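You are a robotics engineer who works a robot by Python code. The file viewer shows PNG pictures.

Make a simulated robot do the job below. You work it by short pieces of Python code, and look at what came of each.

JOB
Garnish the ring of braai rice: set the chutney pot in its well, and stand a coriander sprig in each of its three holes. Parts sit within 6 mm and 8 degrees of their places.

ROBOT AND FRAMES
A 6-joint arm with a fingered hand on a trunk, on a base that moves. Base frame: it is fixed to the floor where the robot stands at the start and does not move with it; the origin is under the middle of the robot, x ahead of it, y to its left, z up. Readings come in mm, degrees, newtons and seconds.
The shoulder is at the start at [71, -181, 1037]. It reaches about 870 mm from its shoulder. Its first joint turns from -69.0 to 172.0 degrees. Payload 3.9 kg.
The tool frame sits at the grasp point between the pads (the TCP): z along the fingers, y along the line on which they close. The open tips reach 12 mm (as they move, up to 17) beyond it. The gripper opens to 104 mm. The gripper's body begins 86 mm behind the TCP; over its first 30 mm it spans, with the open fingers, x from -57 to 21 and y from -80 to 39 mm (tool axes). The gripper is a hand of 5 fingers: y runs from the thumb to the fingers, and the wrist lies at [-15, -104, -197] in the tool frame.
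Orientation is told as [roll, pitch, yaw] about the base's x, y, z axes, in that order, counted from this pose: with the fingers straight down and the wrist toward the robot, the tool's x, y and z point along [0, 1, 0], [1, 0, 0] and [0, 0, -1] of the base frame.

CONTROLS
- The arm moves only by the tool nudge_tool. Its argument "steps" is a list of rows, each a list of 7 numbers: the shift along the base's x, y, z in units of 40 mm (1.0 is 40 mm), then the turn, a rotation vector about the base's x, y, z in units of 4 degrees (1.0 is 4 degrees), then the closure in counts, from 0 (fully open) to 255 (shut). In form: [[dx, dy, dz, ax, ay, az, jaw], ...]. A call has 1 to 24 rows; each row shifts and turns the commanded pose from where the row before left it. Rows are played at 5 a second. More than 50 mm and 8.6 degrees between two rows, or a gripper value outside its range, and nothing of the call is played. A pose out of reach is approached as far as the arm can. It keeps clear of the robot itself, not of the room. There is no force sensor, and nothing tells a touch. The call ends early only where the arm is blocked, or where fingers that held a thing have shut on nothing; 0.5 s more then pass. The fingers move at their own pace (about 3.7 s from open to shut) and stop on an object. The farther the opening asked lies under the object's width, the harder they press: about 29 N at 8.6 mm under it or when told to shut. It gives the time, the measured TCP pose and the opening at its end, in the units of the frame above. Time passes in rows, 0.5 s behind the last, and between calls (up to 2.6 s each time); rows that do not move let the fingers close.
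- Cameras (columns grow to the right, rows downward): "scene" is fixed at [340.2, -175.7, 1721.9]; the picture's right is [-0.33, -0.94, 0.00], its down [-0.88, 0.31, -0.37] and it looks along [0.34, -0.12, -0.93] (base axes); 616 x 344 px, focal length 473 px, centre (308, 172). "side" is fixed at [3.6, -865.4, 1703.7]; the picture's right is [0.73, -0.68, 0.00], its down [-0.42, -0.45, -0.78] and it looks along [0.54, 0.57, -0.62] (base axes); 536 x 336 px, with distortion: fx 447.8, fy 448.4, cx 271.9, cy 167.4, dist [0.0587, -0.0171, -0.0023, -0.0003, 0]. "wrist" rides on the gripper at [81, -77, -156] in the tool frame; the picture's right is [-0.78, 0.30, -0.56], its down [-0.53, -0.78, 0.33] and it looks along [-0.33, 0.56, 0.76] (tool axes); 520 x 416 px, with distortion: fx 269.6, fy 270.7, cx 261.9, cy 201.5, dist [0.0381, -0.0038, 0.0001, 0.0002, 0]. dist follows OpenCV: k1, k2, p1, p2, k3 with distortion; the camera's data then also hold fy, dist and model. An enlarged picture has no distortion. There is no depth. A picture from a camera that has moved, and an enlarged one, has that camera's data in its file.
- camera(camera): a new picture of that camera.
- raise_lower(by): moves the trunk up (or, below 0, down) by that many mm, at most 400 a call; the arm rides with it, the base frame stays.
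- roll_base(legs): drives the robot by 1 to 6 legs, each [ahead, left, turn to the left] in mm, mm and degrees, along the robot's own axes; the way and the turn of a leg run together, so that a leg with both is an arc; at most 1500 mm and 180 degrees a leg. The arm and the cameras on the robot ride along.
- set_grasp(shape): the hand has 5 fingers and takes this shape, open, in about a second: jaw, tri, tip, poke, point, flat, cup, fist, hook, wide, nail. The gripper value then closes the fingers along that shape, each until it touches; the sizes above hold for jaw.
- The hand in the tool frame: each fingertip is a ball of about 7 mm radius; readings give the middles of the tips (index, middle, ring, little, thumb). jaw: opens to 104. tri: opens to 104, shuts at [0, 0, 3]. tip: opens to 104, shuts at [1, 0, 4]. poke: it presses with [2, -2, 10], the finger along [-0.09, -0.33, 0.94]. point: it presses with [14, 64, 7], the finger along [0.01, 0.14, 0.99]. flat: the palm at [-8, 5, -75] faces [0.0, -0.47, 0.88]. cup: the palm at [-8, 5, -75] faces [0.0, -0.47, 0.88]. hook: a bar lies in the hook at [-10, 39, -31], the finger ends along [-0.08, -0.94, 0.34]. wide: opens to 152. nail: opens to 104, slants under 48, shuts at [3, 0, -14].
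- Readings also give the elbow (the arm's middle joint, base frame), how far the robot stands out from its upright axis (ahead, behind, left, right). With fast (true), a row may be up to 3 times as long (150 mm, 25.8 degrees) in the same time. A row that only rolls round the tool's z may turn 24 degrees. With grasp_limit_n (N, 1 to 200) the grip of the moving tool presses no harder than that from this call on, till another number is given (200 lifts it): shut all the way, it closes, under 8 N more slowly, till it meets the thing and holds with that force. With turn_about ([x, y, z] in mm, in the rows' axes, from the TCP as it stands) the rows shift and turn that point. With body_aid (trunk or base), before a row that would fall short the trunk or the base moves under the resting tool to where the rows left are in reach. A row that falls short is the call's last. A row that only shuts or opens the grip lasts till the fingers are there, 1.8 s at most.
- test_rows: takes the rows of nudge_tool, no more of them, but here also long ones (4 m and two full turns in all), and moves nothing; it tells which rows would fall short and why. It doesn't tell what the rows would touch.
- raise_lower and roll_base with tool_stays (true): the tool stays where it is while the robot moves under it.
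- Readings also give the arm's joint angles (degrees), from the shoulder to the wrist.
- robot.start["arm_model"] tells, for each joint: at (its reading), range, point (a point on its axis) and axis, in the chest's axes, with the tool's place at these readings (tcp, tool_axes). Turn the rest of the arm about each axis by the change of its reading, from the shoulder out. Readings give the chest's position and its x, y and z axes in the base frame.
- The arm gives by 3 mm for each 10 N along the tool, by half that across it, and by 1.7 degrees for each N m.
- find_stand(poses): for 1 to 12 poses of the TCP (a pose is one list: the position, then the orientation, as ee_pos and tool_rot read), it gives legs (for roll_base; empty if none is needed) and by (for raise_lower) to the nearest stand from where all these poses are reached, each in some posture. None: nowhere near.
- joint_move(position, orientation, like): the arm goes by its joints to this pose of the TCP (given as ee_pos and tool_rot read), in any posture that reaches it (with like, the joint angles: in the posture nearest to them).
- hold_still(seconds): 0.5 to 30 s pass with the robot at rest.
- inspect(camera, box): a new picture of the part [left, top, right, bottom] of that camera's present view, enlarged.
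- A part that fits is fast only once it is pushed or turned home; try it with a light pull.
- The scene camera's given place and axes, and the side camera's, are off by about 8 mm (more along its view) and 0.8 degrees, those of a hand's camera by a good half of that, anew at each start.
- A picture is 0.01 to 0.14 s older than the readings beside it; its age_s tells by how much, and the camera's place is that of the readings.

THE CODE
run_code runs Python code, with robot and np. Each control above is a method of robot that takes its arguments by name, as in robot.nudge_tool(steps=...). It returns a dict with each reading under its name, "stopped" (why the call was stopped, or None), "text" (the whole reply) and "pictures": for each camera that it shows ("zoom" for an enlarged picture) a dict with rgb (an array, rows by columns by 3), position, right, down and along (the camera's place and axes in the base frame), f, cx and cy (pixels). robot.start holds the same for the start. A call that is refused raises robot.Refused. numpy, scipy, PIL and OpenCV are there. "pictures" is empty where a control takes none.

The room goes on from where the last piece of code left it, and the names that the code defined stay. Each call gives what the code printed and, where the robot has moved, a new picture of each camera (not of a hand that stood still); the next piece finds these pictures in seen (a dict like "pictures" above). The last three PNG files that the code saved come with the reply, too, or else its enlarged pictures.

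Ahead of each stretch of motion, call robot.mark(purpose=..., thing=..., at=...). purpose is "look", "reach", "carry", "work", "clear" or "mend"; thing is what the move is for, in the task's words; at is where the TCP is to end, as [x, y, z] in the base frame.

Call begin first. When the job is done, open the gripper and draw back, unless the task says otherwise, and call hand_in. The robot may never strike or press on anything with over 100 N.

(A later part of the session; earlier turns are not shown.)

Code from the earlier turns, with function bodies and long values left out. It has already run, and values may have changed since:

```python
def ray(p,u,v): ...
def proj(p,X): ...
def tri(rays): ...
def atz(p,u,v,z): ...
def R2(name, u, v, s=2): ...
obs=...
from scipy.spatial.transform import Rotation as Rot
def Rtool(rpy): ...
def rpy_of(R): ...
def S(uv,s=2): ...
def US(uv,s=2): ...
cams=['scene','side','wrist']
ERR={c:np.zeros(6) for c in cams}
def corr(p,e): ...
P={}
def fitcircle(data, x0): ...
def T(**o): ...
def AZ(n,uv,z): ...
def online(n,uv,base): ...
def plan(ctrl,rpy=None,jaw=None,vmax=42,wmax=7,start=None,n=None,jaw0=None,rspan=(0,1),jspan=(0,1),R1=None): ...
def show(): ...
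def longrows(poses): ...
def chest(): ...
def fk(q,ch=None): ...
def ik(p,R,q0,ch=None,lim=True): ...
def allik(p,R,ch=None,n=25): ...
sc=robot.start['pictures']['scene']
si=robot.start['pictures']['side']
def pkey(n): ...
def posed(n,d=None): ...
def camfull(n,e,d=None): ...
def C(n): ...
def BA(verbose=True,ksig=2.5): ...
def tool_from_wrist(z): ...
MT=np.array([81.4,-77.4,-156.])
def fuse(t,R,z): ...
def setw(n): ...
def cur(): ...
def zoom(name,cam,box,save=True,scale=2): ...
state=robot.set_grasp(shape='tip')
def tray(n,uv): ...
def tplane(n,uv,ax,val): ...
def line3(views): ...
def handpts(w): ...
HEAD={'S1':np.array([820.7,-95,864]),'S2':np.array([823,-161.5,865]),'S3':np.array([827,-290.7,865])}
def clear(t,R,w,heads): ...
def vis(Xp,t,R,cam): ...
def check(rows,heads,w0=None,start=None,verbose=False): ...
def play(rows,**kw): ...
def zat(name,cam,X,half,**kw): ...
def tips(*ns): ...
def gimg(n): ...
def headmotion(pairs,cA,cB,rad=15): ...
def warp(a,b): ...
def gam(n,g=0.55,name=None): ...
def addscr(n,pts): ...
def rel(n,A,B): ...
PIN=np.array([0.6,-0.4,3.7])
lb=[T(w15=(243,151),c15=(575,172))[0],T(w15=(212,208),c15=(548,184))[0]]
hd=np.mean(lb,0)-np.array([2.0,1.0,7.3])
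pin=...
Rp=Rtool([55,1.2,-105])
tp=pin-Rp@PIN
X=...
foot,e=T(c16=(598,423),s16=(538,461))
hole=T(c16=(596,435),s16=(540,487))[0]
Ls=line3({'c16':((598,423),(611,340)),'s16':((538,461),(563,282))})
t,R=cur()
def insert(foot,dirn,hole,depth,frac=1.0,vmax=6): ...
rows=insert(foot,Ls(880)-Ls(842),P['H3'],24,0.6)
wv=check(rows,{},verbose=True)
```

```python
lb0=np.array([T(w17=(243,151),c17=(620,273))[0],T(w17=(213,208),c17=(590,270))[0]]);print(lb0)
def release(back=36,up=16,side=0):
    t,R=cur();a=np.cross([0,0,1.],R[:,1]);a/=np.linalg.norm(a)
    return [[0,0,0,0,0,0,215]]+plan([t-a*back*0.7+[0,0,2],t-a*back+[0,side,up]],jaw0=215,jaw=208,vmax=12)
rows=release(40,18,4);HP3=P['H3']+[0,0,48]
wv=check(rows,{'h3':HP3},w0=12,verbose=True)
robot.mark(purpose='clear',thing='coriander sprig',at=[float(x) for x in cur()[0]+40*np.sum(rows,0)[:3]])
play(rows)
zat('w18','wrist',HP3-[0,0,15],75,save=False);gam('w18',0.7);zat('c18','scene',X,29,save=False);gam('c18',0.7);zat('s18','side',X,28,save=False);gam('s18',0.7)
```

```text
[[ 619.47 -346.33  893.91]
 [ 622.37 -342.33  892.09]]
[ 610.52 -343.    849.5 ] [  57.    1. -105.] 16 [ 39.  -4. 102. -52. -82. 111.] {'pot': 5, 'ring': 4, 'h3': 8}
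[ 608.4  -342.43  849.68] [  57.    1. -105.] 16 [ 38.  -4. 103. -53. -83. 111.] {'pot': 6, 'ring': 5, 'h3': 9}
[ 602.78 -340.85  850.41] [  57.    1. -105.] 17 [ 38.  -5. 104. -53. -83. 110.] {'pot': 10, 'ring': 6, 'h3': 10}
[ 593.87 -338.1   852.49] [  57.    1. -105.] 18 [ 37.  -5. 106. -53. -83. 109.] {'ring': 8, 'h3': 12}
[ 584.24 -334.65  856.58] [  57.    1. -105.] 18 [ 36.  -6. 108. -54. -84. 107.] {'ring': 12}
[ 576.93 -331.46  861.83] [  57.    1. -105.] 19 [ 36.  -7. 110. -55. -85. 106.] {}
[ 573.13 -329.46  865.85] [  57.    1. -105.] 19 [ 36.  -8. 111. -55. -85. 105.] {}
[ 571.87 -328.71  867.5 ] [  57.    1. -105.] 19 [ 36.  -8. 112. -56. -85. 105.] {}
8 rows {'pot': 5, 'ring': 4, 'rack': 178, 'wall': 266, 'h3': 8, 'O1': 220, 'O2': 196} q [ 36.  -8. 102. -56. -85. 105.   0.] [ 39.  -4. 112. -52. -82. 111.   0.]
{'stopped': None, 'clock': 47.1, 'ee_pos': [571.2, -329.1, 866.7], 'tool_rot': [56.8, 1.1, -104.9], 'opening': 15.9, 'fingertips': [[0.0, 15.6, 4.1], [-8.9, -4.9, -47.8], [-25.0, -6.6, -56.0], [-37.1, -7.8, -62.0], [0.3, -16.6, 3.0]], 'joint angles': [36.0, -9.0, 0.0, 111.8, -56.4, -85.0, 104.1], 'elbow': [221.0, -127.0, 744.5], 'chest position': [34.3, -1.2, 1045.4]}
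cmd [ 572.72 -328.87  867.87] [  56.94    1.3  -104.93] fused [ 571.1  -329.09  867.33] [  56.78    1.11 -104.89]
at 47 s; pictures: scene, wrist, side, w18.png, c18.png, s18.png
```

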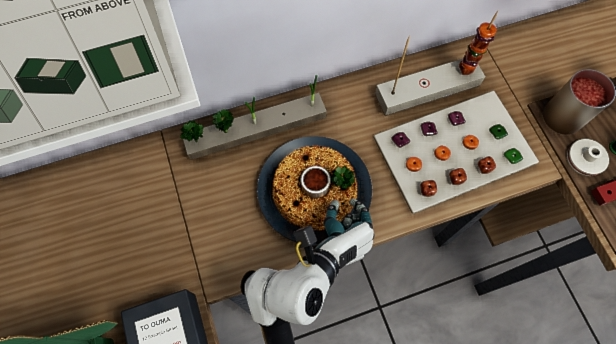

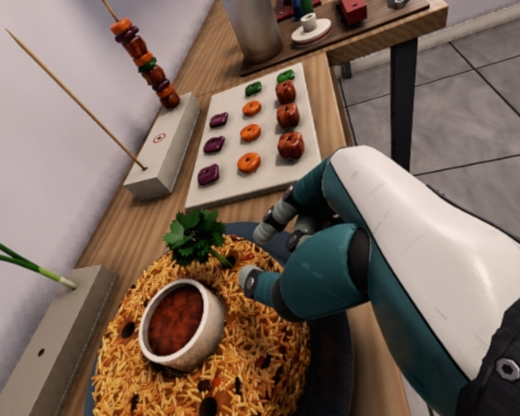

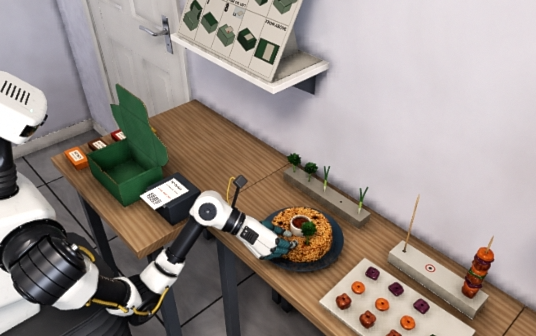

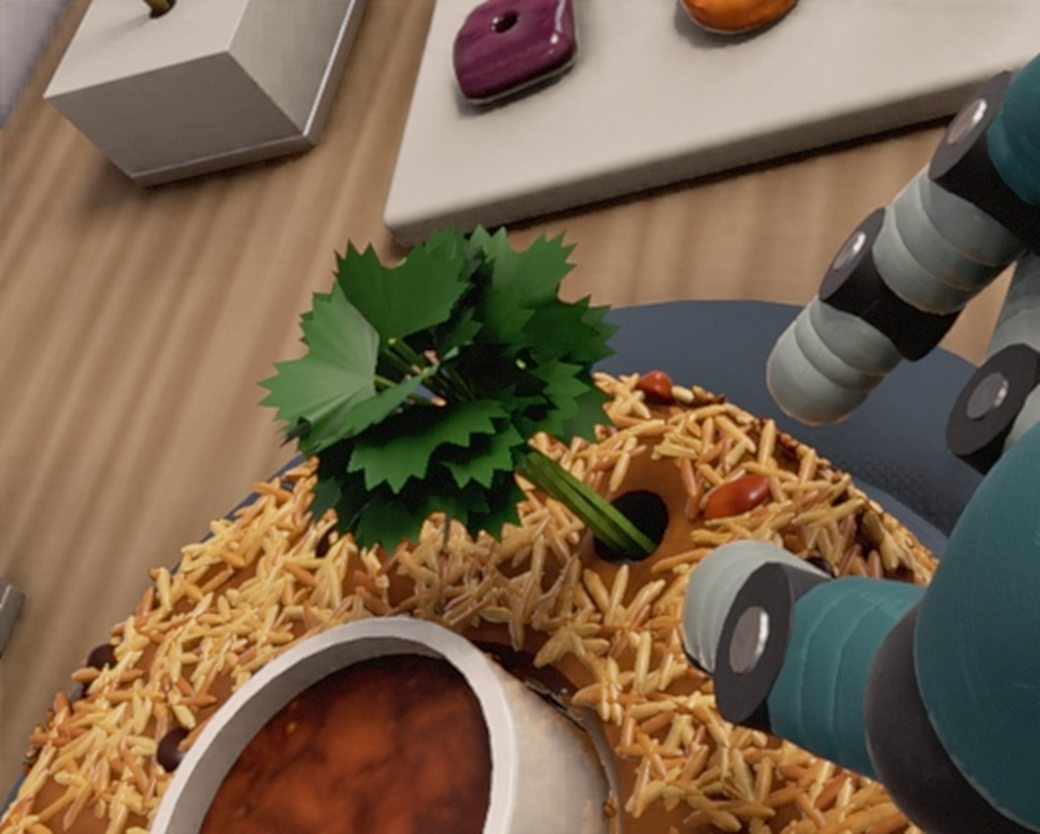

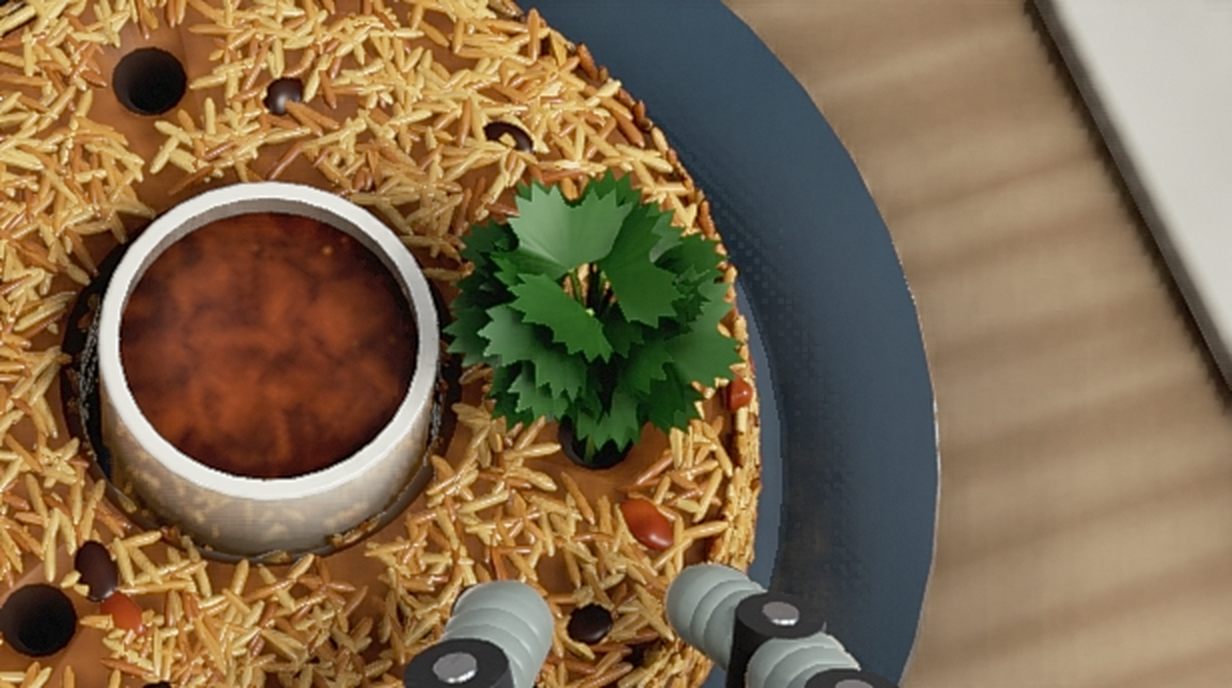

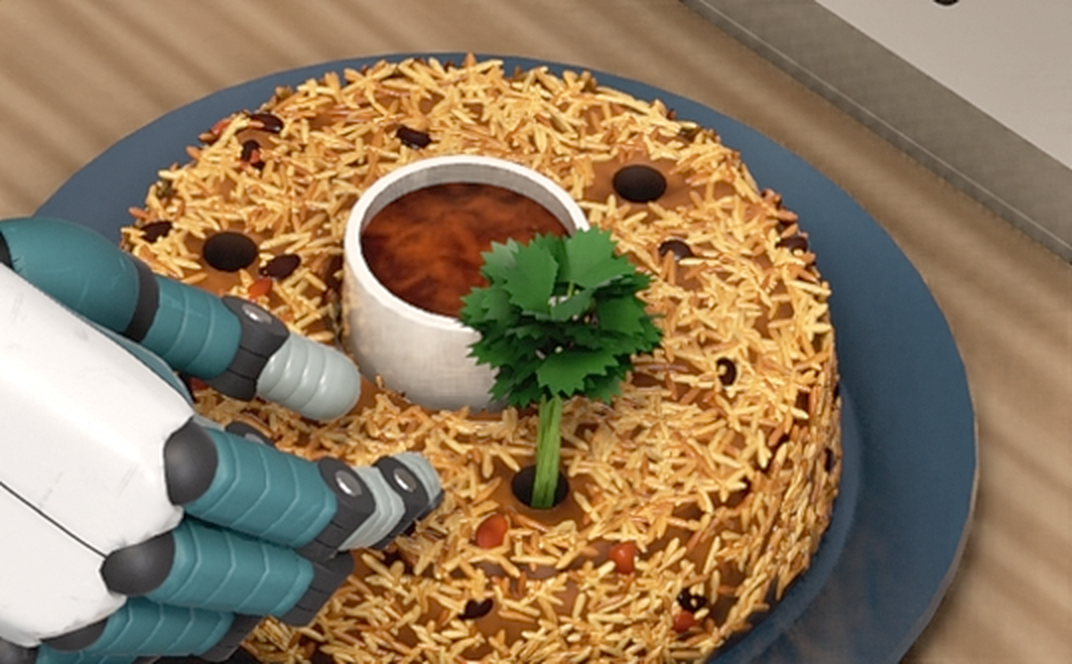

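```python
c0=np.array([617,-344,886.5])
m=headmotion([('w17','w18'),('c17','c18'),('s17','s18')],c0,c0+[3,2,-7]);print(m)
print(T(w18=(392,343),c18=(598,268)),T(w18=(375,378),c18=(571,274)))
Ls=line3({'w18':((633,547),(530,461)),'s18':((542,500),(551,405))});d=Ls(860)-Ls(833);print(Ls(833),Ls(860),np.degrees(np.arctan(np.hypot(*d[:2])/d[2])))
Ls=line3({'w18':((633,547),(530,461)),'s18':((542,500),(551,405)),'c18':((594,450),(594,313))});d=Ls(860)-Ls(833);print(Ls(833),Ls(860),np.degrees(np.arctan(np.hypot(*d[:2])/d[2])))
print('head',T(w18=(440,388),c18=(594,313),s18=(560,316)))
print('S2 head',T(pot_sc=(632,70),pot_si=(724,268),pot_wr=(864,265),w4b=(503,274)),P['S2'])
print('S1 head',T(pot_sc=(415,143),pot_si=(526,167),pot_wr=(590,55)),P['S1'])
zat('c19','scene',[823,-126,845],29);zat('s19','side',[823,-126,845],28)
```

```text
(array([ 3.  ,  1.41, -6.6 , -1.75,  1.75, -0.88]), np.float64(0.1586797975441852), [35, 44, 53])
(array([ 623.64, -345.55,  885.77]), [np.float64(0.9231745567671927), np.float64(0.9231745567672435)]) (array([ 624.68, -340.88,  885.41]), [np.float64(0.393379212084955), np.float64(0.3933792120848936)])
[ 616.46 -344.47  833.  ] [ 618.09 -343.7   860.  ] 3.8029005398115414
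[ 616.31 -344.75  833.  ] [ 618.07 -343.74  860.  ] 4.292461289249778
head (array([ 619.46, -342.57,  879.83]), [np.float64(1.0545376221802616), np.float64(0.2536640287075755), np.float64(1.0868689608368713)])
S2 head (array([ 822.37, -161.53,  865.38]), [np.float64(0.9637889998298191), np.float64(1.5178348084346418), np.float64(0.40053586016263537), np.float64(0.5216249922630387)]) [ 823.46 -158.5   810.97]
S1 head (array([819.97, -95.04, 862.91]), [np.float64(0.8283087723198859), np.float64(0.8428663258930189), np.float64(0.9426631140958903)]) [823.63 -93.53 810.95]
at 47 s; pictures: c19.png, s19.png
```

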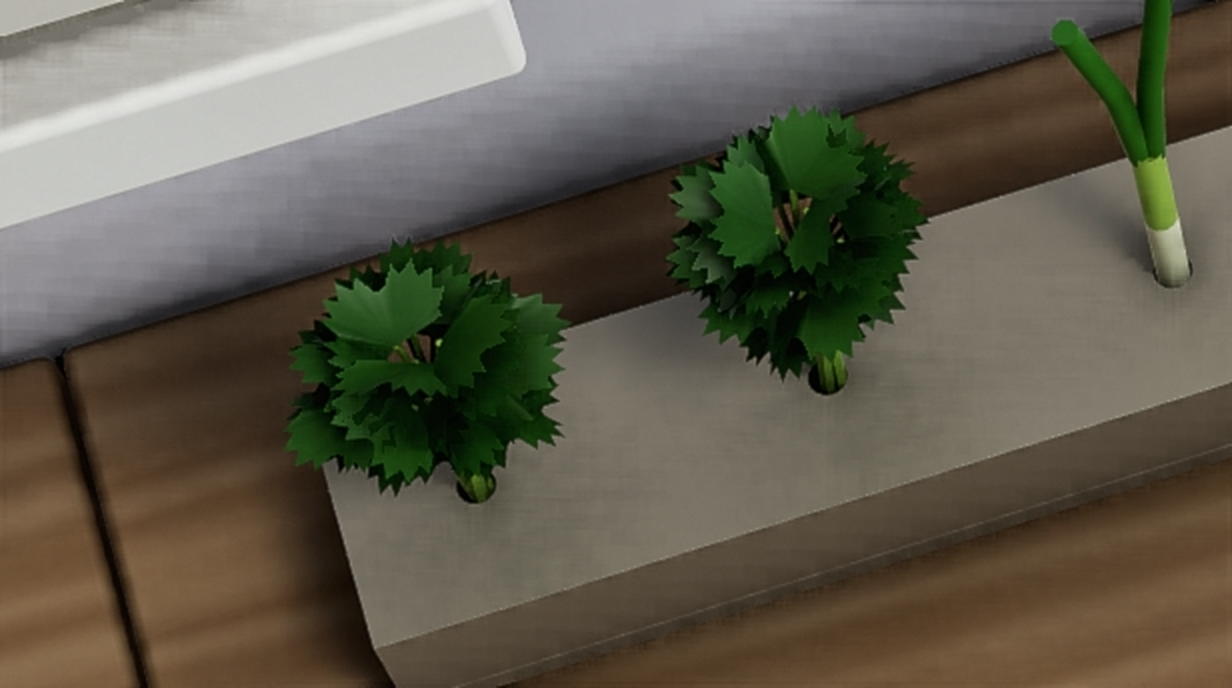

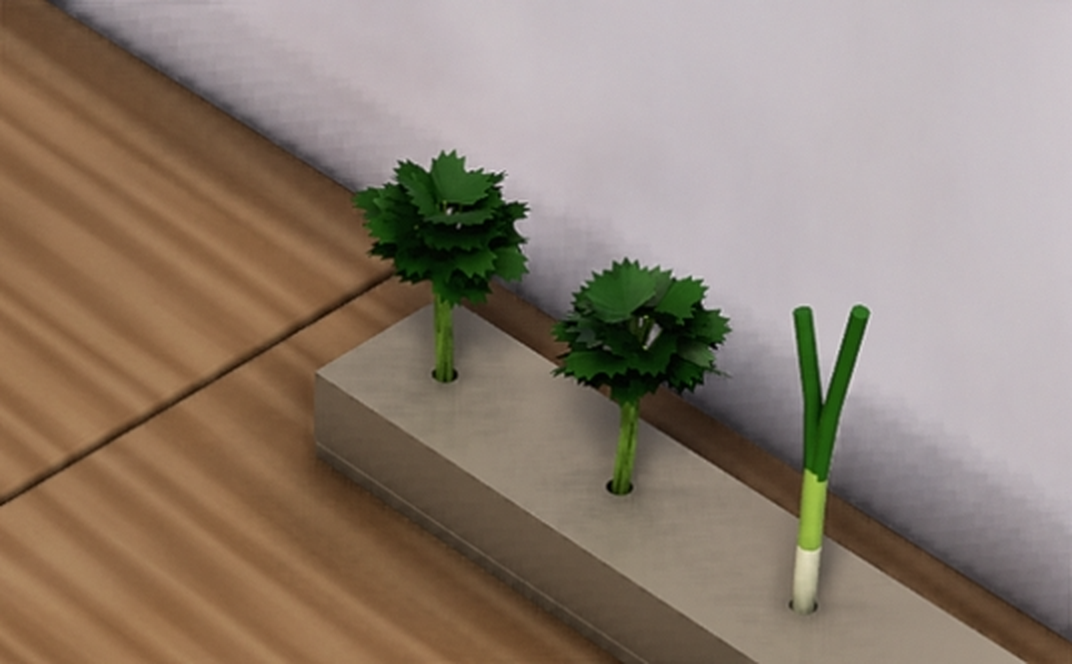

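```python
HEAD={'S1':np.array([820,-95,863.]),'S2':np.array([822.4,-161.5,864.5]),'h3':np.array([619.5,-342.8,880])}
Rg=Rtool([36,0,-78]);G=np.array([823.1,-160.3,827.5])-Rg@PIN
rows=plan([[560,-260,905],[680,-205,925],G+[-75,-16,0],G],R1=Rg,jaw=212,vmax=28,rspan=(0.05,0.75))
wv=check(rows,HEAD,verbose=True);r=robot.test_rows(steps=rows);print(r['text'])
if 'would fall short' not in r['text'] and min(wv.values())>=4:
    robot.mark(purpose='reach',thing='coriander sprig',at=[float(x) for x in G])
    play(rows)
    X=cur()[0]
    zat('w20','wrist',X,66,save=False);gam('w20',0.6);zat('c20','scene',X,29);zoom('w20b','wrist',[130,60,400,400]);tips('w20','c20')
```

```text
[ 570.56 -324.27  869.94] [  57.    1. -105.] 19 [ 36.  -9. 112. -57. -85. 104.] {}
[ 571.38 -311.28  876.69] [  56.    1. -105.] 19 [ 37. -12. 112. -59. -85. 102.] {}
[ 579.13 -290.8   885.96] [  54.    0. -102.] 19 [ 40. -15. 111. -60. -85.  98.] {}
[ 595.12 -269.54  892.75] [ 52.  -0. -99.] 19 [ 43. -18. 108. -61. -86.  94.] {}
[ 615.34 -251.06  895.16] [ 50.  -0. -96.] 19 [ 46. -19. 104. -60. -86.  92.] {}
[ 637.64 -235.    893.68] [ 47.  -1. -92.] 18 [ 49. -19.  99. -58. -86.  91.] {}
[ 660.84 -220.97  888.89] [ 45.  -1. -89.] 18 [ 52. -19.  93. -56. -86.  90.] {}
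[ 684.31 -208.64  881.42] [ 42.  -1. -86.] 18 [ 55. -18.  88. -53. -86.  90.] {}
[ 707.75 -197.75  871.9 ] [ 40.  -1. -83.] 18 [ 58. -17.  81. -50. -85.  90.] {}
[ 731.15 -188.09  861.03] [ 37.  -0. -80.] 18 [ 61. -16.  74. -47. -83.  90.] {}
[ 754.73 -179.48  849.69] [ 36.  -0. -78.] 18 [ 64. -15.  66. -45. -80.  92.] {}
[ 778.99 -171.77  839.15] [ 36.  -0. -78.] 18 [ 68. -15.  57. -45. -76.  97.] {}
[ 801.05 -165.77  832.36] [ 36.  -0. -78.] 18 [ 72. -14.  46. -46. -73. 101.] {'rack': 10}
[ 815.2  -162.42  830.32] [ 36.  -0. -78.] 18 [ 76. -14.  39. -46. -70. 105.] {'rack': 8, 'S2': 8}
[ 820.58 -161.24  830.14] [ 36.  -0. -78.] 18 [ 77. -14.  35. -46. -69. 106.] {'rack': 8, 'S2': 4, 'O1': 14}
15 rows {'pot': 33, 'ring': 23, 'rack': 8, 'wall': 57, 'S1': 15, 'S2': 4, 'h3': 25, 'O1': 14, 'O2': 138} q [ 36. -19.  35. -61. -86.  90.   0.] [ 77.  -9. 112. -45. -69. 106.   0.]
would fall short: row 3, 4, 5, 6 (row 3: the arm would meet the robot's body; short by 4.0 mm and 1.0 degrees; another posture of the arm reaches the last pose; with body_aid the robot looks for a place from which the rows are in reach)
fingertips at the last pose, as now bent (base frame): [[828.0, -177.0, 827.0], [787.0, -165.0, 863.0], [768.0, -166.0, 861.0], [755.0, -167.0, 859.0], [820.0, -144.0, 828.0]]
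at 47 s; pictures: scene, wrist, side
```

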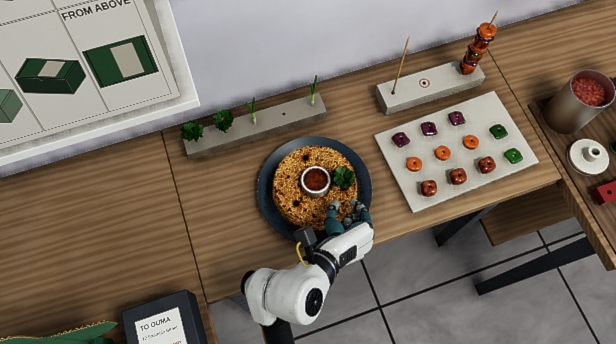

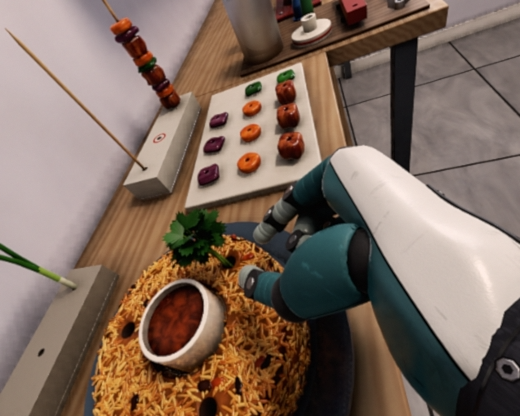

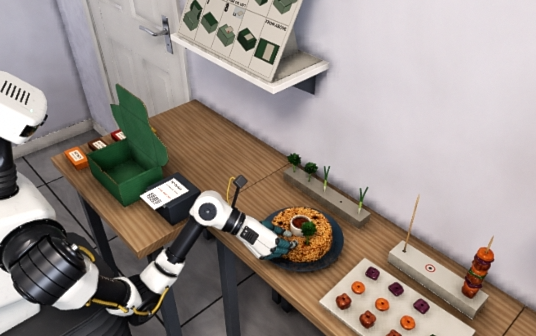

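```python
sic=corr(si,ERR['side']);scc=corr(sc,ERR['scene'])
print('left table corner',atz(sic,135,253,781.5),'box top',tri([ray(sic,202,196),ray(scc,193,291)]),tri([ray(sic,202,193),ray(scc,190,291)]))
def boxd(X,lo,hi): return np.linalg.norm(np.maximum(np.maximum(np.array(lo)-X,X-np.array(hi)),0),axis=-1)
def armclear(rows):
    t,R=cur();q=np.array(state['joint angles']);o={}
    for r in rows:
        t=t+40*np.array(r[:3]);R=Rot.from_rotvec(np.radians(4*np.array(r[3:6]))).as_matrix()@R
        q,e=ik(t,R,q);p=fk(q)[2];Xs=np.vstack([np.linspace(p[3],p[5],10),t+R@(MT+[6,-10,-14])]);rad=np.r_[np.linspace(62,48,10),28]
        for k,(lo,hi) in {'ltable':((295,-25,740),(890,600,782)),'table':((498,-800,740),(890,-25,782)),'box':((405,-22,782),(525,150,860)),'shelf':((682,-146,1158),(890,400,1182))}.items():
            o[k]=min(o.get(k,999),round(float((boxd(Xs,lo,hi)-rad).min())))
    print(o);return o
rows=plan([[562,-290,915],[670,-220,925],G+[-75,-16,0],G],R1=Rg,jaw=212,vmax=24,wmax=7,rspan=(0,0.32))
wv=check(rows,HEAD);av=armclear(rows);r=robot.test_rows(steps=rows);print(r['text'])
if 'would fall short' not in r['text'] and min(wv.values())>=4 and min(av.values())>10:
    robot.mark(purpose='reach',thing='coriander sprig',at=[float(x) for x in G])
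    play(rows)
    X=cur()[0]
    zat('w20','wrist',X,66,save=False);gam('w20',0.6);zat('c20','scene',X,29);zoom('w20b','wrist',[130,60,400,400]);tips('w20','c20')
```

```text
left table corner [287.67 -22.33 781.5 ] box top (array([518.83, -14.98, 840.  ]), [np.float64(0.9990618138481606), np.float64(0.9990618138481495)]) (array([520.25, -12.01, 848.33]), [np.float64(2.429194141935944), np.float64(2.4291941419360548)])
18 rows {'pot': 32, 'ring': 22, 'rack': 8, 'wall': 57, 'S1': 15, 'S2': 4, 'h3': 19, 'O1': 14, 'O2': 136} q [ 36. -15.  35. -55. -98.  72.   0.] [ 77.  -8. 114. -41. -69. 106.   0.]
{'ltable': 23, 'table': 83, 'box': 21, 'shelf': 70}
every row is in reach
fingertips at the last pose, as now bent (base frame): [[828.0, -177.0, 827.0], [787.0, -165.0, 863.0], [768.0, -166.0, 861.0], [755.0, -168.0, 859.0], [820.0, -145.0, 828.0]]
{'stopped': None, 'clock': 51.0, 'ee_pos': [822.9, -162.2, 829.9], 'tool_rot': [36.3, 0.2, -78.3], 'opening': 15.9, 'fingertips': [[0.0, 15.6, 4.1], [-8.9, -4.9, -47.8], [-25.0, -6.6, -56.0], [-37.1, -7.8, -62.0], [0.3, -16.6, 3.0]], 'joint angles': [77.0, -14.0, 0.0, 36.0, -46.2, -69.0, 106.4], 'elbow': [369.7, -99.2, 921.0], 'chest position': [37.3, -1.0, 1046.1]}
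cmd [ 822.21 -161.03  830.68] [ 36.16   0.16 -78.1 ] fused [ 822.51 -162.59  829.53] [ 36.29   0.09 -78.29]
w20 index [540.24 310.66] thumb [454.24 566.42]
c20 index [694.41 296.35] thumb [533.51 379.55]
at 51 s; pictures: scene, wrist, side, w20.png, c20.png, w20b.png
```

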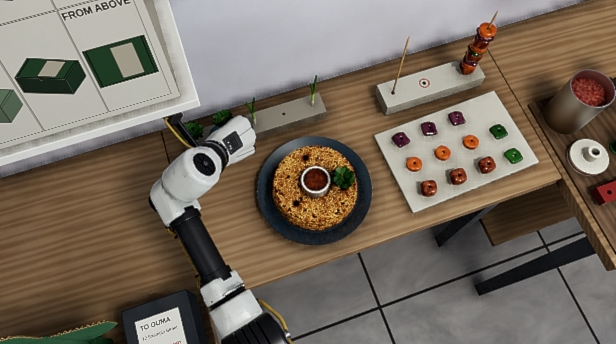

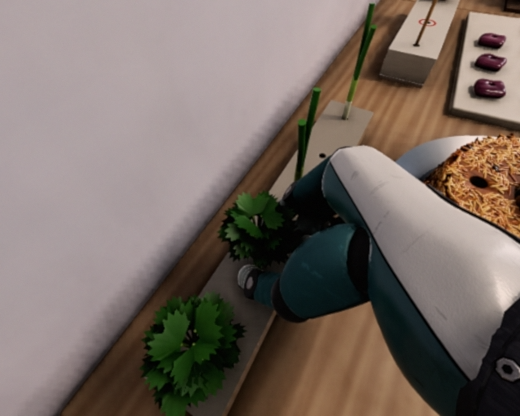

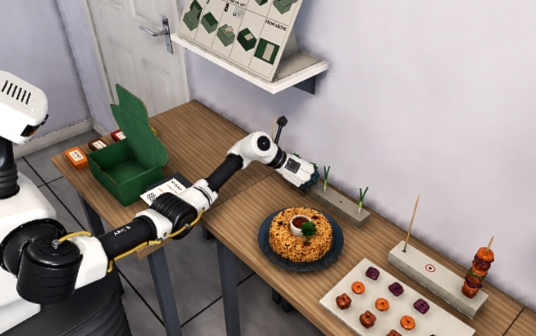

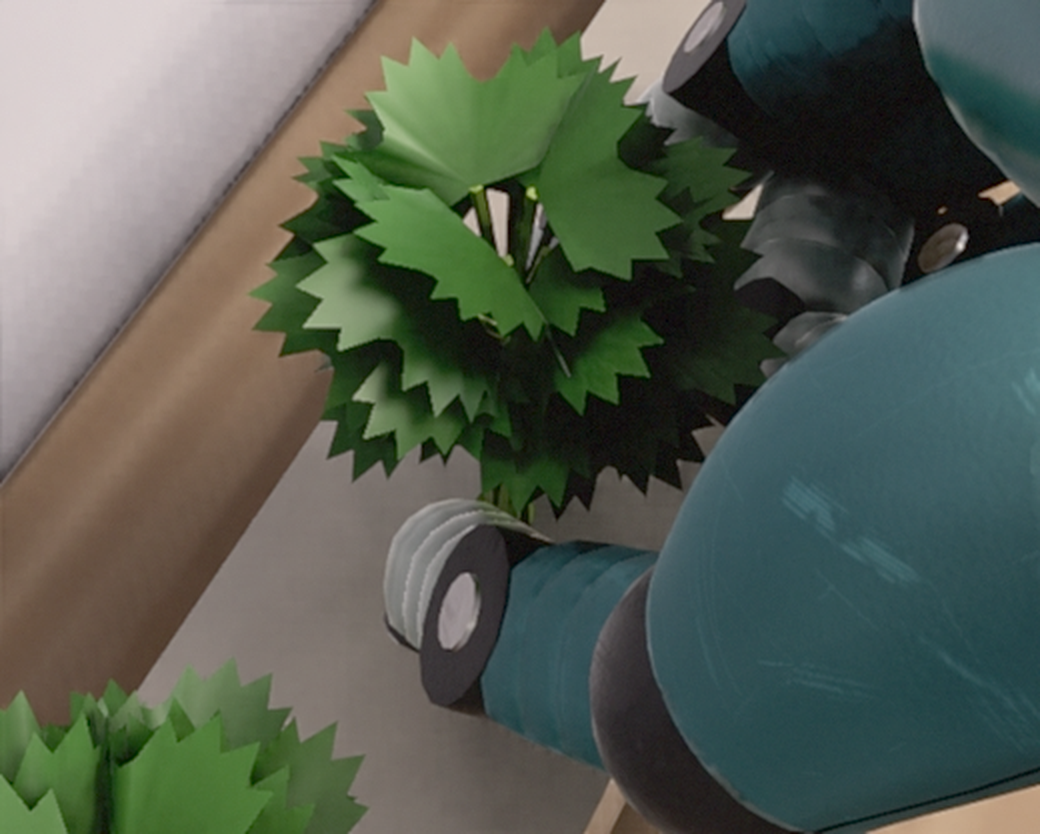

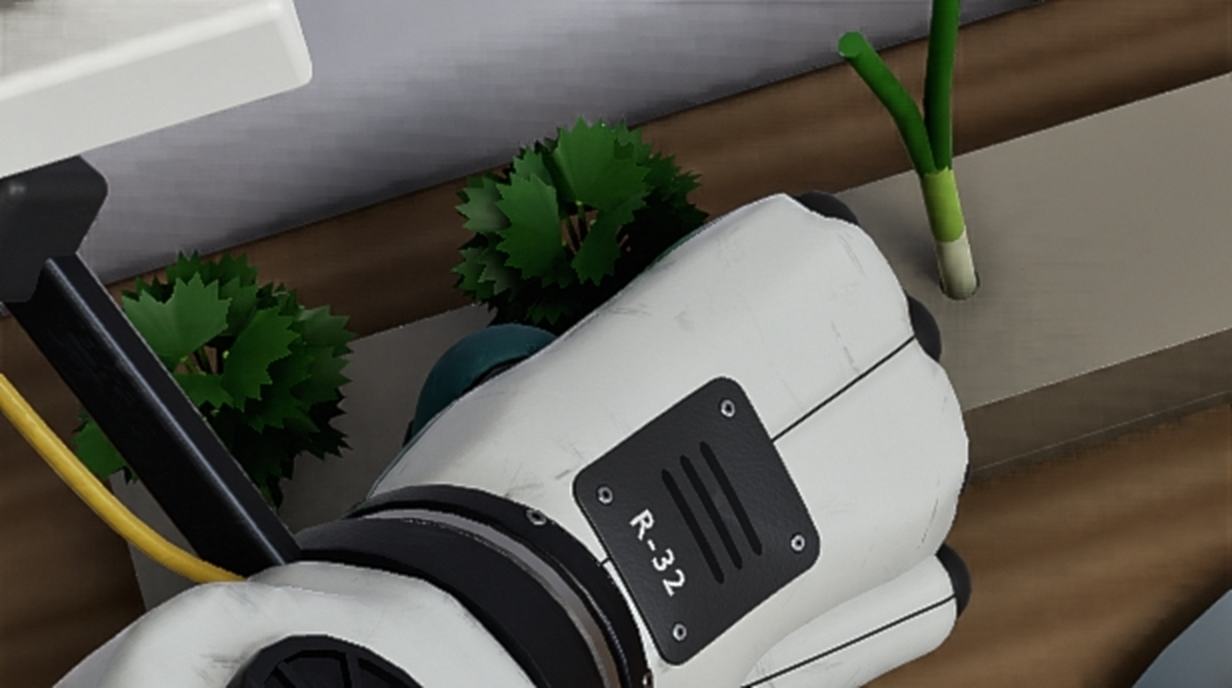

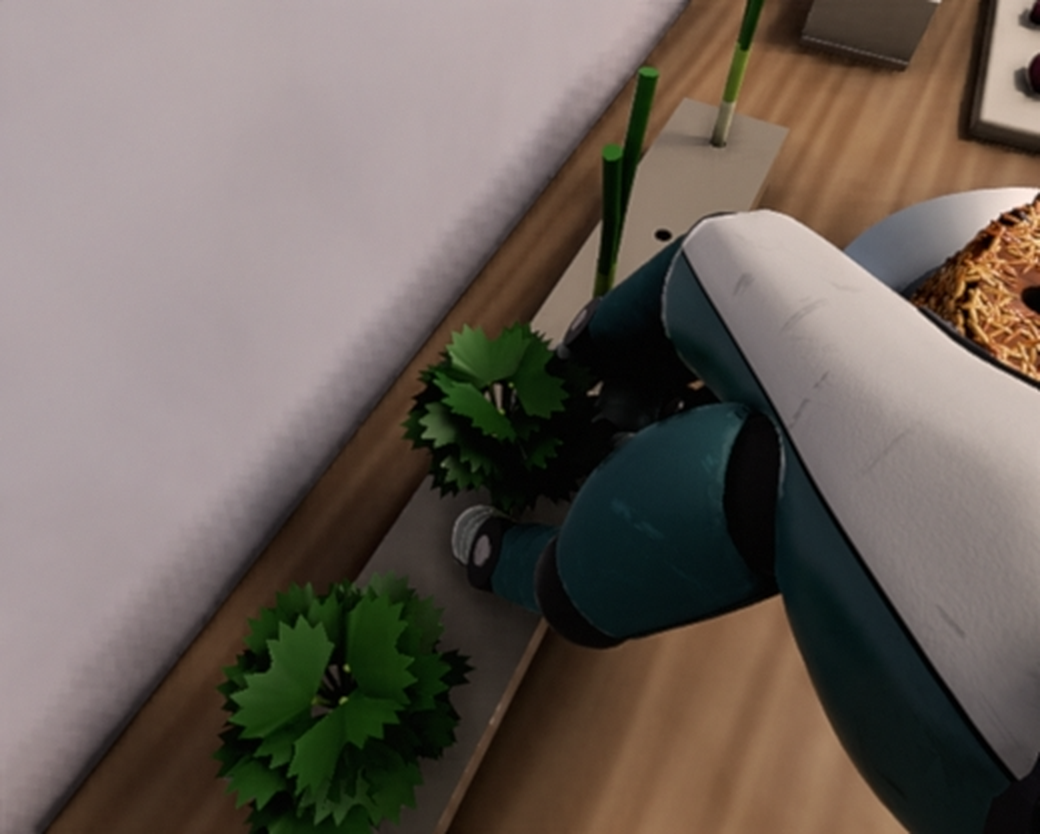

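```python
for k,uv in {'S3':(663,234),'rk2':(789,128),'rk3':(684,98),'o1a':(612,151),'o1b':(649,74)}.items(): obs[k]['w20b']=uv
addscr('c20',[(728,408),(798,542),(680,632),(605,495)])
BA(False);print(posed('w20')[0],P['S2'])
Ln=line3({'c19':((832,378),(830,358)),'s19':((622,487),(630,405)),'pot_wr':((785,442),(829,342)),'w4b':((404,412),(458,338)),'w20':((506,503),(518,290))})
print(Ln(812),Ln(827),Ln(865));dv=rel('w20',Ln(815),Ln(850))
h2=T(c19=(797,232),s19=(640,328),pot_wr=(864,265),w4b=(503,274),w20=(520,288));print(h2)
b2=P['S2']+[0.3,-1.1,0];rel('w20',b2,h2[0])
t,R=posed('w20');print(US(proj(C('w20'),[b2,Ln(815),Ln(827),t+R@PIN])))
print('S1 head',T(c19=(425,365),s19=(443,227),pot_wr=(590,55),w20b=(343,708)))
```

```text
[ 822.48 -162.34  829.49] [ 823.45 -158.58  810.95]
[ 823.16 -159.79  812.  ] [ 822.53 -160.63  827.  ] [ 820.91 -162.75  865.  ]
stem dir in tool [ 0.55  0.04 -0.84] ahead of pinch -2.27 tool y -1.28 base offset [-2.48  0.79 -0.06]
(array([ 822.16, -161.34,  865.16]), [np.float64(0.9908418708747382), np.float64(1.4815865983280787), np.float64(0.15607476505153592), np.float64(0.1443890532518636), np.float64(2.216379579271589)])
stem dir in tool [ 0.56  0.02 -0.83] ahead of pinch -1.44 tool y -1.57 base offset [-1.73  1.24 -0.01]
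[[501.68 503.69]
 [507.35 490.77]
 [511.94 444.43]
 [495.74 429.15]]
S1 head (array([819.01, -95.25, 863.41]), [np.float64(1.2982555129811268), np.float64(0.5186646051893624), np.float64(0.9119173638326677), np.float64(0.9935959386964915)])
at 51 s; pictures: none, as the robot has not moved
```

```python
play([[-1.9/40,0.9/40,0,0,0,0,222],[0,0,0,0,0,0,255]],grasp_limit_n=1.5)
zat('w21','wrist',X,66,save=False);gam('w21',0.6);zat('c21','scene',X,29);tips('w21')
print(headmotion([('w20','w21'),('c20','c21')],h2[0],h2[0]))
```

```text
{'stopped': None, 'clock': 52.5, 'ee_pos': [821.1, -161.1, 829.3], 'tool_rot': [36.3, 0.2, -78.3], 'opening': 0.0, 'fingertips': [[2.0, 6.5, 4.8], [-8.5, -3.8, -49.6], [-24.4, -6.8, -57.1], [-36.7, -7.9, -63.2], [0.1, -9.6, 3.2]], 'joint angles': [76.5, -14.2, 0.0, 36.9, -46.4, -69.3, 106.1], 'elbow': [372.4, -97.6, 919.6], 'chest position': [37.2, -1.0, 1046.1]}
cmd [ 820.31 -160.13  830.68] [ 36.16   0.16 -78.1 ] fused [ 820.64 -161.24  829.37] [ 36.27   0.09 -78.27]
w21 index [511.88 389.66] thumb [488.03 524.94]
(array([ 4.23,  5.97,  2.02, 10.59,  5.75,  2.65]), np.float64(0.1945275799886785), [7, 20])
at 52 s; pictures: scene, wrist, side, w21.png, c21.png
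```

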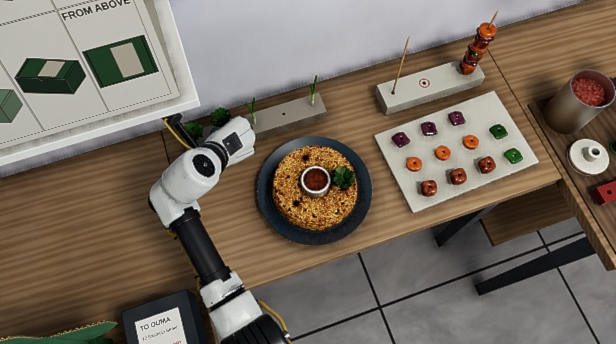

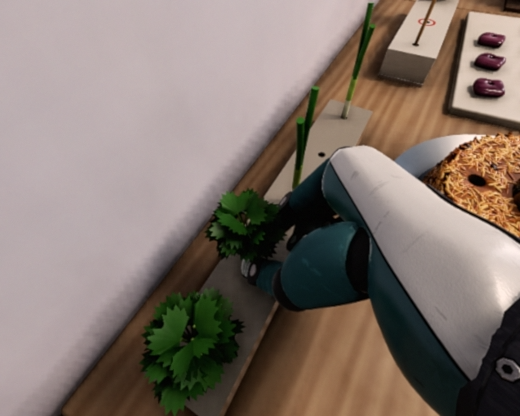

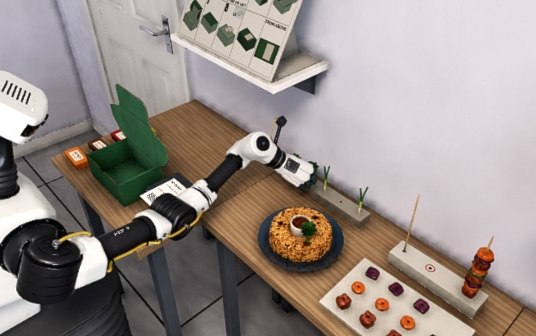

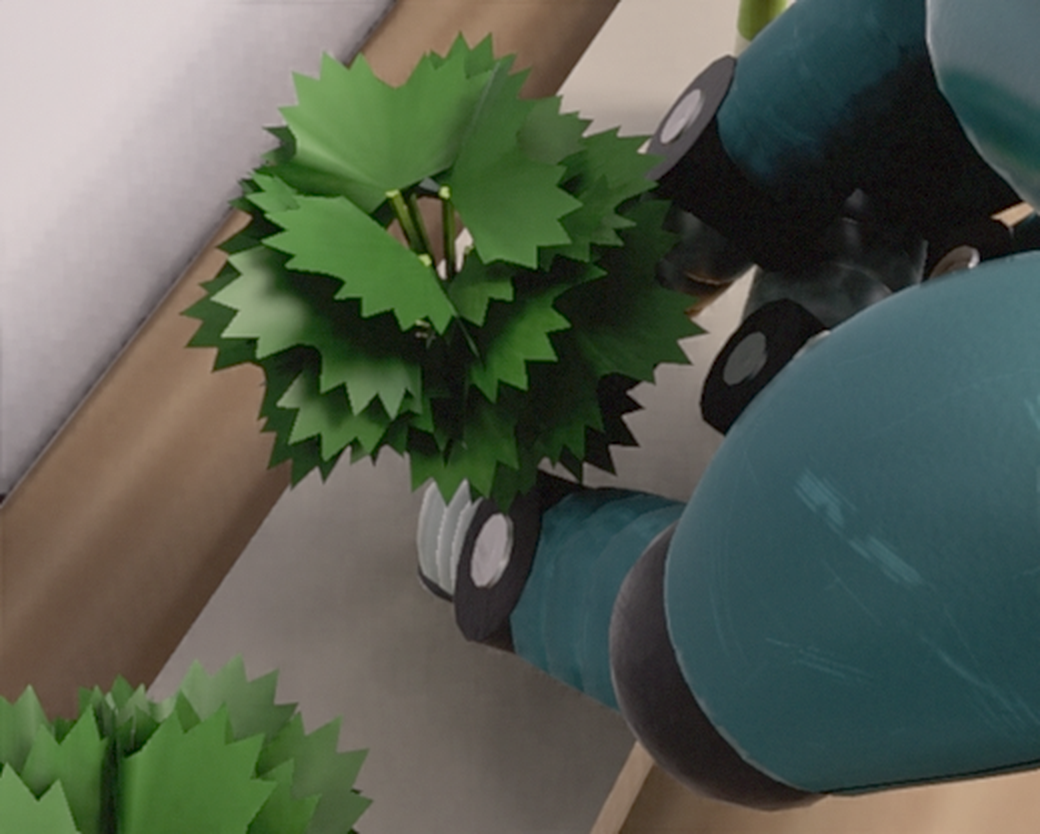

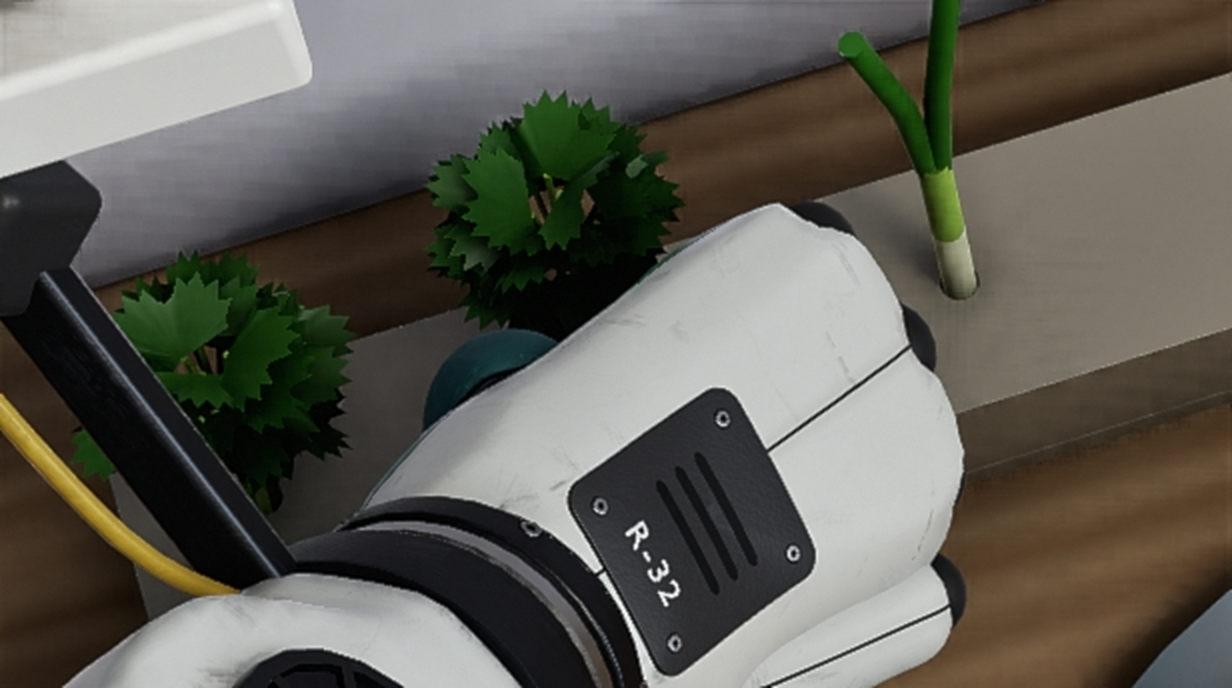

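```python
addscr('c21',[(724,418),(794,553),(675,642),(601,505)]);BA(False);print(posed('w21')[0])
A=np.array([T(w20=(478,188),c20=(578,203))[0],T(w20=(508,262),c20=(563,242))[0],T(w20=(415,37),c20=(581,117))[0]])
B=np.array([T(w21=(393,194),c21=(547,176))[0],T(w21=(426,261),c21=(533,216))[0],T(w21=(325,53),c21=(546,90))[0]]);print(A,B-A)
m=headmotion([('w20','w21'),('c20','c21')],h2[0],h2[0]+[5,3.5,0.5]);print(m)
h2b=h2[0]+m[0][:3];u=(h2b-P['S2'])*[1,1,0];print(h2b,np.degrees(np.arctan(np.linalg.norm(u)/54)))
rel('w21',P['S2']+1.1*u/np.linalg.norm(u),h2b)
print('first, failed:');rel('w9',P['S3']+[1.1,0.4,0],np.array([830.2,-286.2,865.8]))
print('held:');rel('w16',np.array([614.14,-344.44,842]),np.array([618.79,-345.52,920]))
zat('w22','wrist',X,66,save=False)
print(headmotion([('w21','w22')],h2b,h2b))
```

```text
[ 820.77 -161.16  829.44]
[[ 826.56 -163.48  872.09]
 [ 821.05 -158.98  870.44]
 [ 835.5  -168.51  883.28]] [[ 7.33  3.61 -1.16]
 [ 6.71  3.43 -0.21]
 [ 7.58  4.2  -1.61]]
(array([ 7.  ,  3.26, -1.04, -0.84,  5.39,  1.86]), np.float64(0.2018604269577292), [40, 26])
[ 829.16 -158.09  864.12] 6.09692700162142
stem dir in tool [ 0.66  0.01 -0.75] ahead of pinch 2.9 tool y -1.29 base offset [ 2.57  1.86 -0.24]
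first, failed:
stem dir in tool [ 0.73 -0.05 -0.69] ahead of pinch 2.9 tool y -1.93 base offset [ 2.87  1.94 -0.4 ]
held:
stem dir in tool [ 0.85 -0.02 -0.53] ahead of pinch 1.64 tool y 0.05 base offset [ 1.57 -0.47 -0.1 ]
(array([ 0.01,  0.01,  0.  , -0.01,  0.02, -0.02]), np.float64(0.00992446663200433), [80])
at 52 s; pictures: 144_zoom.png
```

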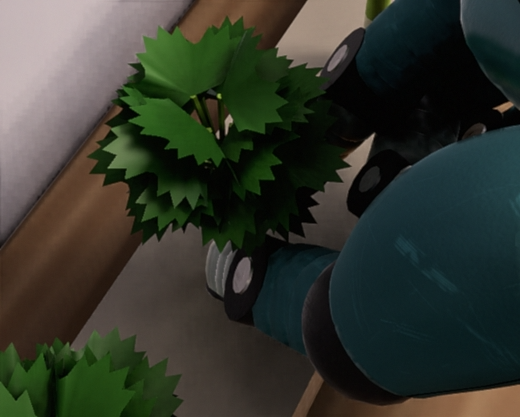

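```python
robot.mark(purpose='mend',thing='coriander sprig',at=[822.6,-159.6,829.4])
play([[0,0,0,0,0,0,222],[1.9/40,1.6/40,0,0,0,0,222]])
zat('w23','wrist',X,66,save=False);gam('w23',0.6);zat('c23','scene',X,29);tips('w23')
m=headmotion([('w21','w23'),('c21','c23')],h2b,h2b);print(m)
h2c=h2b+m[0][:3];u=(h2c-P['S2'])*[1,1,0];rel('w23',P['S2']+1.1*u/np.linalg.norm(u),h2c)
```

```text
{'stopped': None, 'clock': 53.8, 'ee_pos': [823.2, -159.4, 830.0], 'tool_rot': [36.3, 0.2, -78.3], 'opening': 12.3, 'fingertips': [[0.3, 14.1, 4.8], [-7.5, -2.5, -48.9], [-24.9, -7.0, -55.2], [-36.6, -7.8, -61.8], [-0.6, -14.4, 4.0]], 'joint angles': [77.2, -14.3, 0.0, 35.6, -46.6, -69.0, 106.8], 'elbow': [373.1, -98.3, 923.4], 'chest position': [37.3, -0.9, 1046.1]}
cmd [ 822.21 -158.53  830.68] [ 36.16   0.16 -78.1 ] fused [ 822.55 -158.64  829.27] [ 36.29   0.1  -78.31]
w23 index [512.45 345.81] thumb [444.07 576.16]
(array([-0.39,  0.74, -0.28, -0.22,  0.32, -1.2 ]), np.float64(0.11422664273999611), [70, 70])
stem dir in tool [ 0.66 -0.   -0.75] ahead of pinch 0.59 tool y 0.47 base offset [ 0.67 -0.34 -0.05]
at 54 s; pictures: scene, wrist, side, w23.png, c23.png
```

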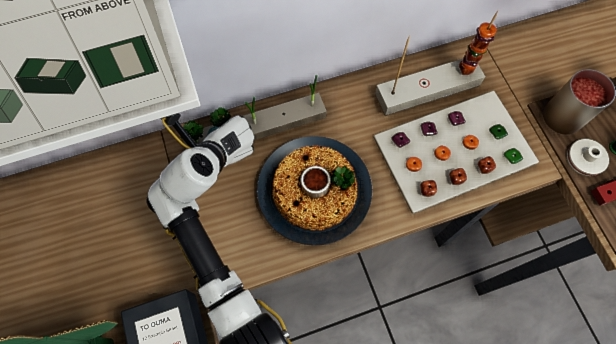

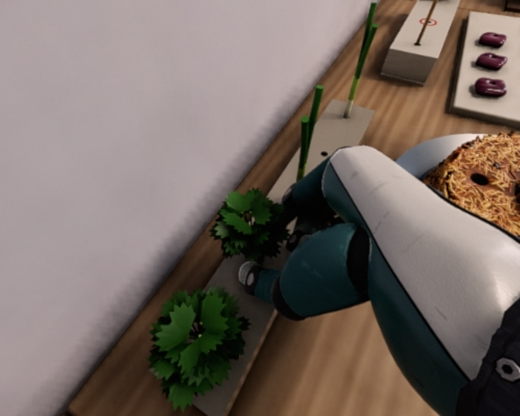

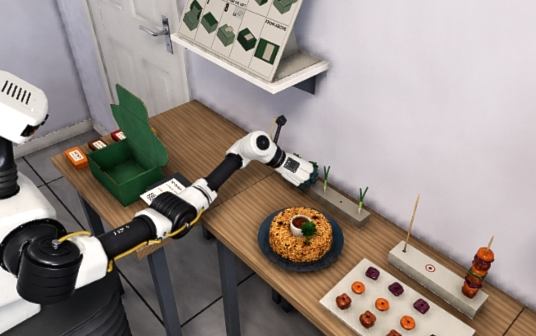

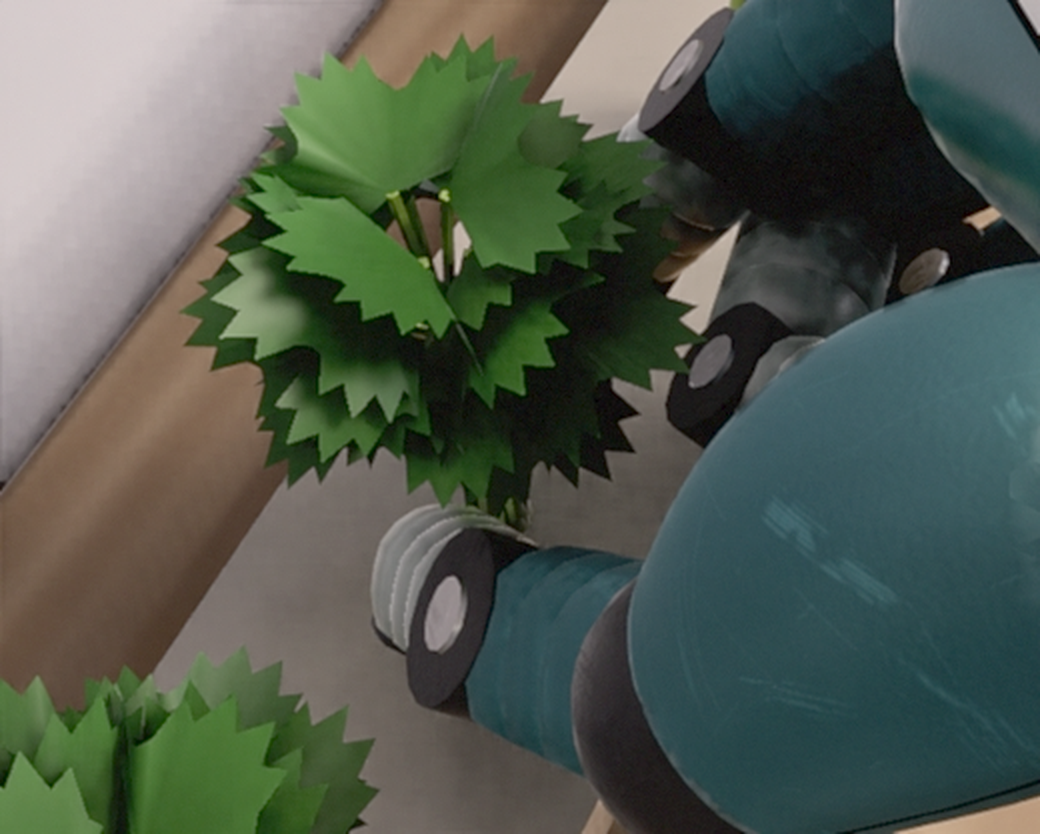

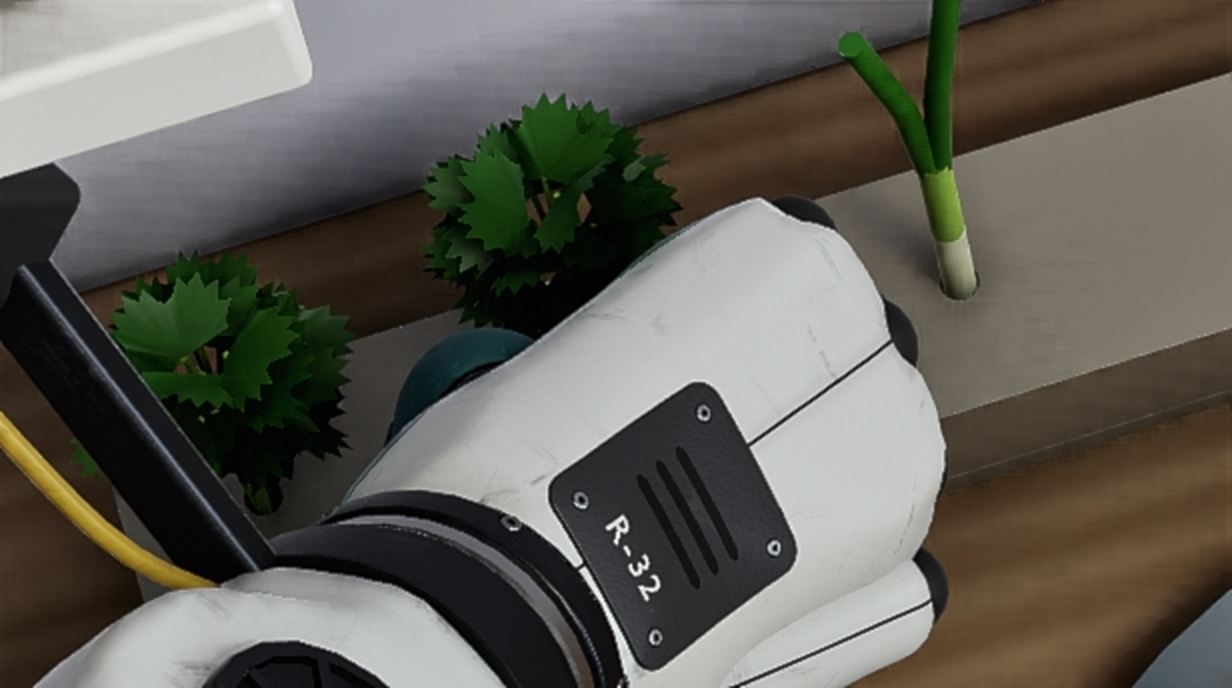

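```python
play([[0,0,0,0,0,0,251]],grasp_limit_n=1.5)
zat('w24','wrist',X,66,save=False);gam('w24',0.6);zat('c24','scene',X,29);tips('w24')
m=headmotion([('w23','w24'),('c23','c24')],h2c,h2c);print(m)
h2d=h2c+m[0][:3];u=(h2d-P['S2'])*[1,1,0];rel('w24',P['S2']+1.1*u/np.linalg.norm(u),h2d)
```

```text
{'stopped': None, 'clock': 54.7, 'ee_pos': [823.0, -159.4, 829.8], 'tool_rot': [36.4, 0.1, -78.0], 'opening': 0.0, 'fingertips': [[1.4, 8.6, 4.3], [-7.5, -2.5, -48.9], [-24.9, -7.0, -55.2], [-36.6, -7.8, -61.8], [-0.9, -8.3, 3.8]], 'joint angles': [77.1, -14.4, 0.0, 35.7, -46.6, -68.9, 106.8], 'elbow': [369.0, -100.6, 920.8], 'chest position': [37.2, -1.0, 1046.1]}
cmd [ 822.21 -158.53  830.68] [ 36.16   0.16 -78.1 ] fused [ 822.51 -158.6   829.08] [ 36.35   0.04 -78.14]
w24 index [493.07 387.42] thumb [465.13 531.21]
(array([ 0.44, -1.34,  0.04,  1.07,  0.87,  1.54]), np.float64(0.11217954428380832), [67, 77])
stem dir in tool [ 0.66  0.02 -0.75] ahead of pinch 0.63 tool y 1.12 base offset [ 0.84 -0.96 -0.08]
at 55 s; pictures: scene, wrist, side, w24.png, c24.png
```

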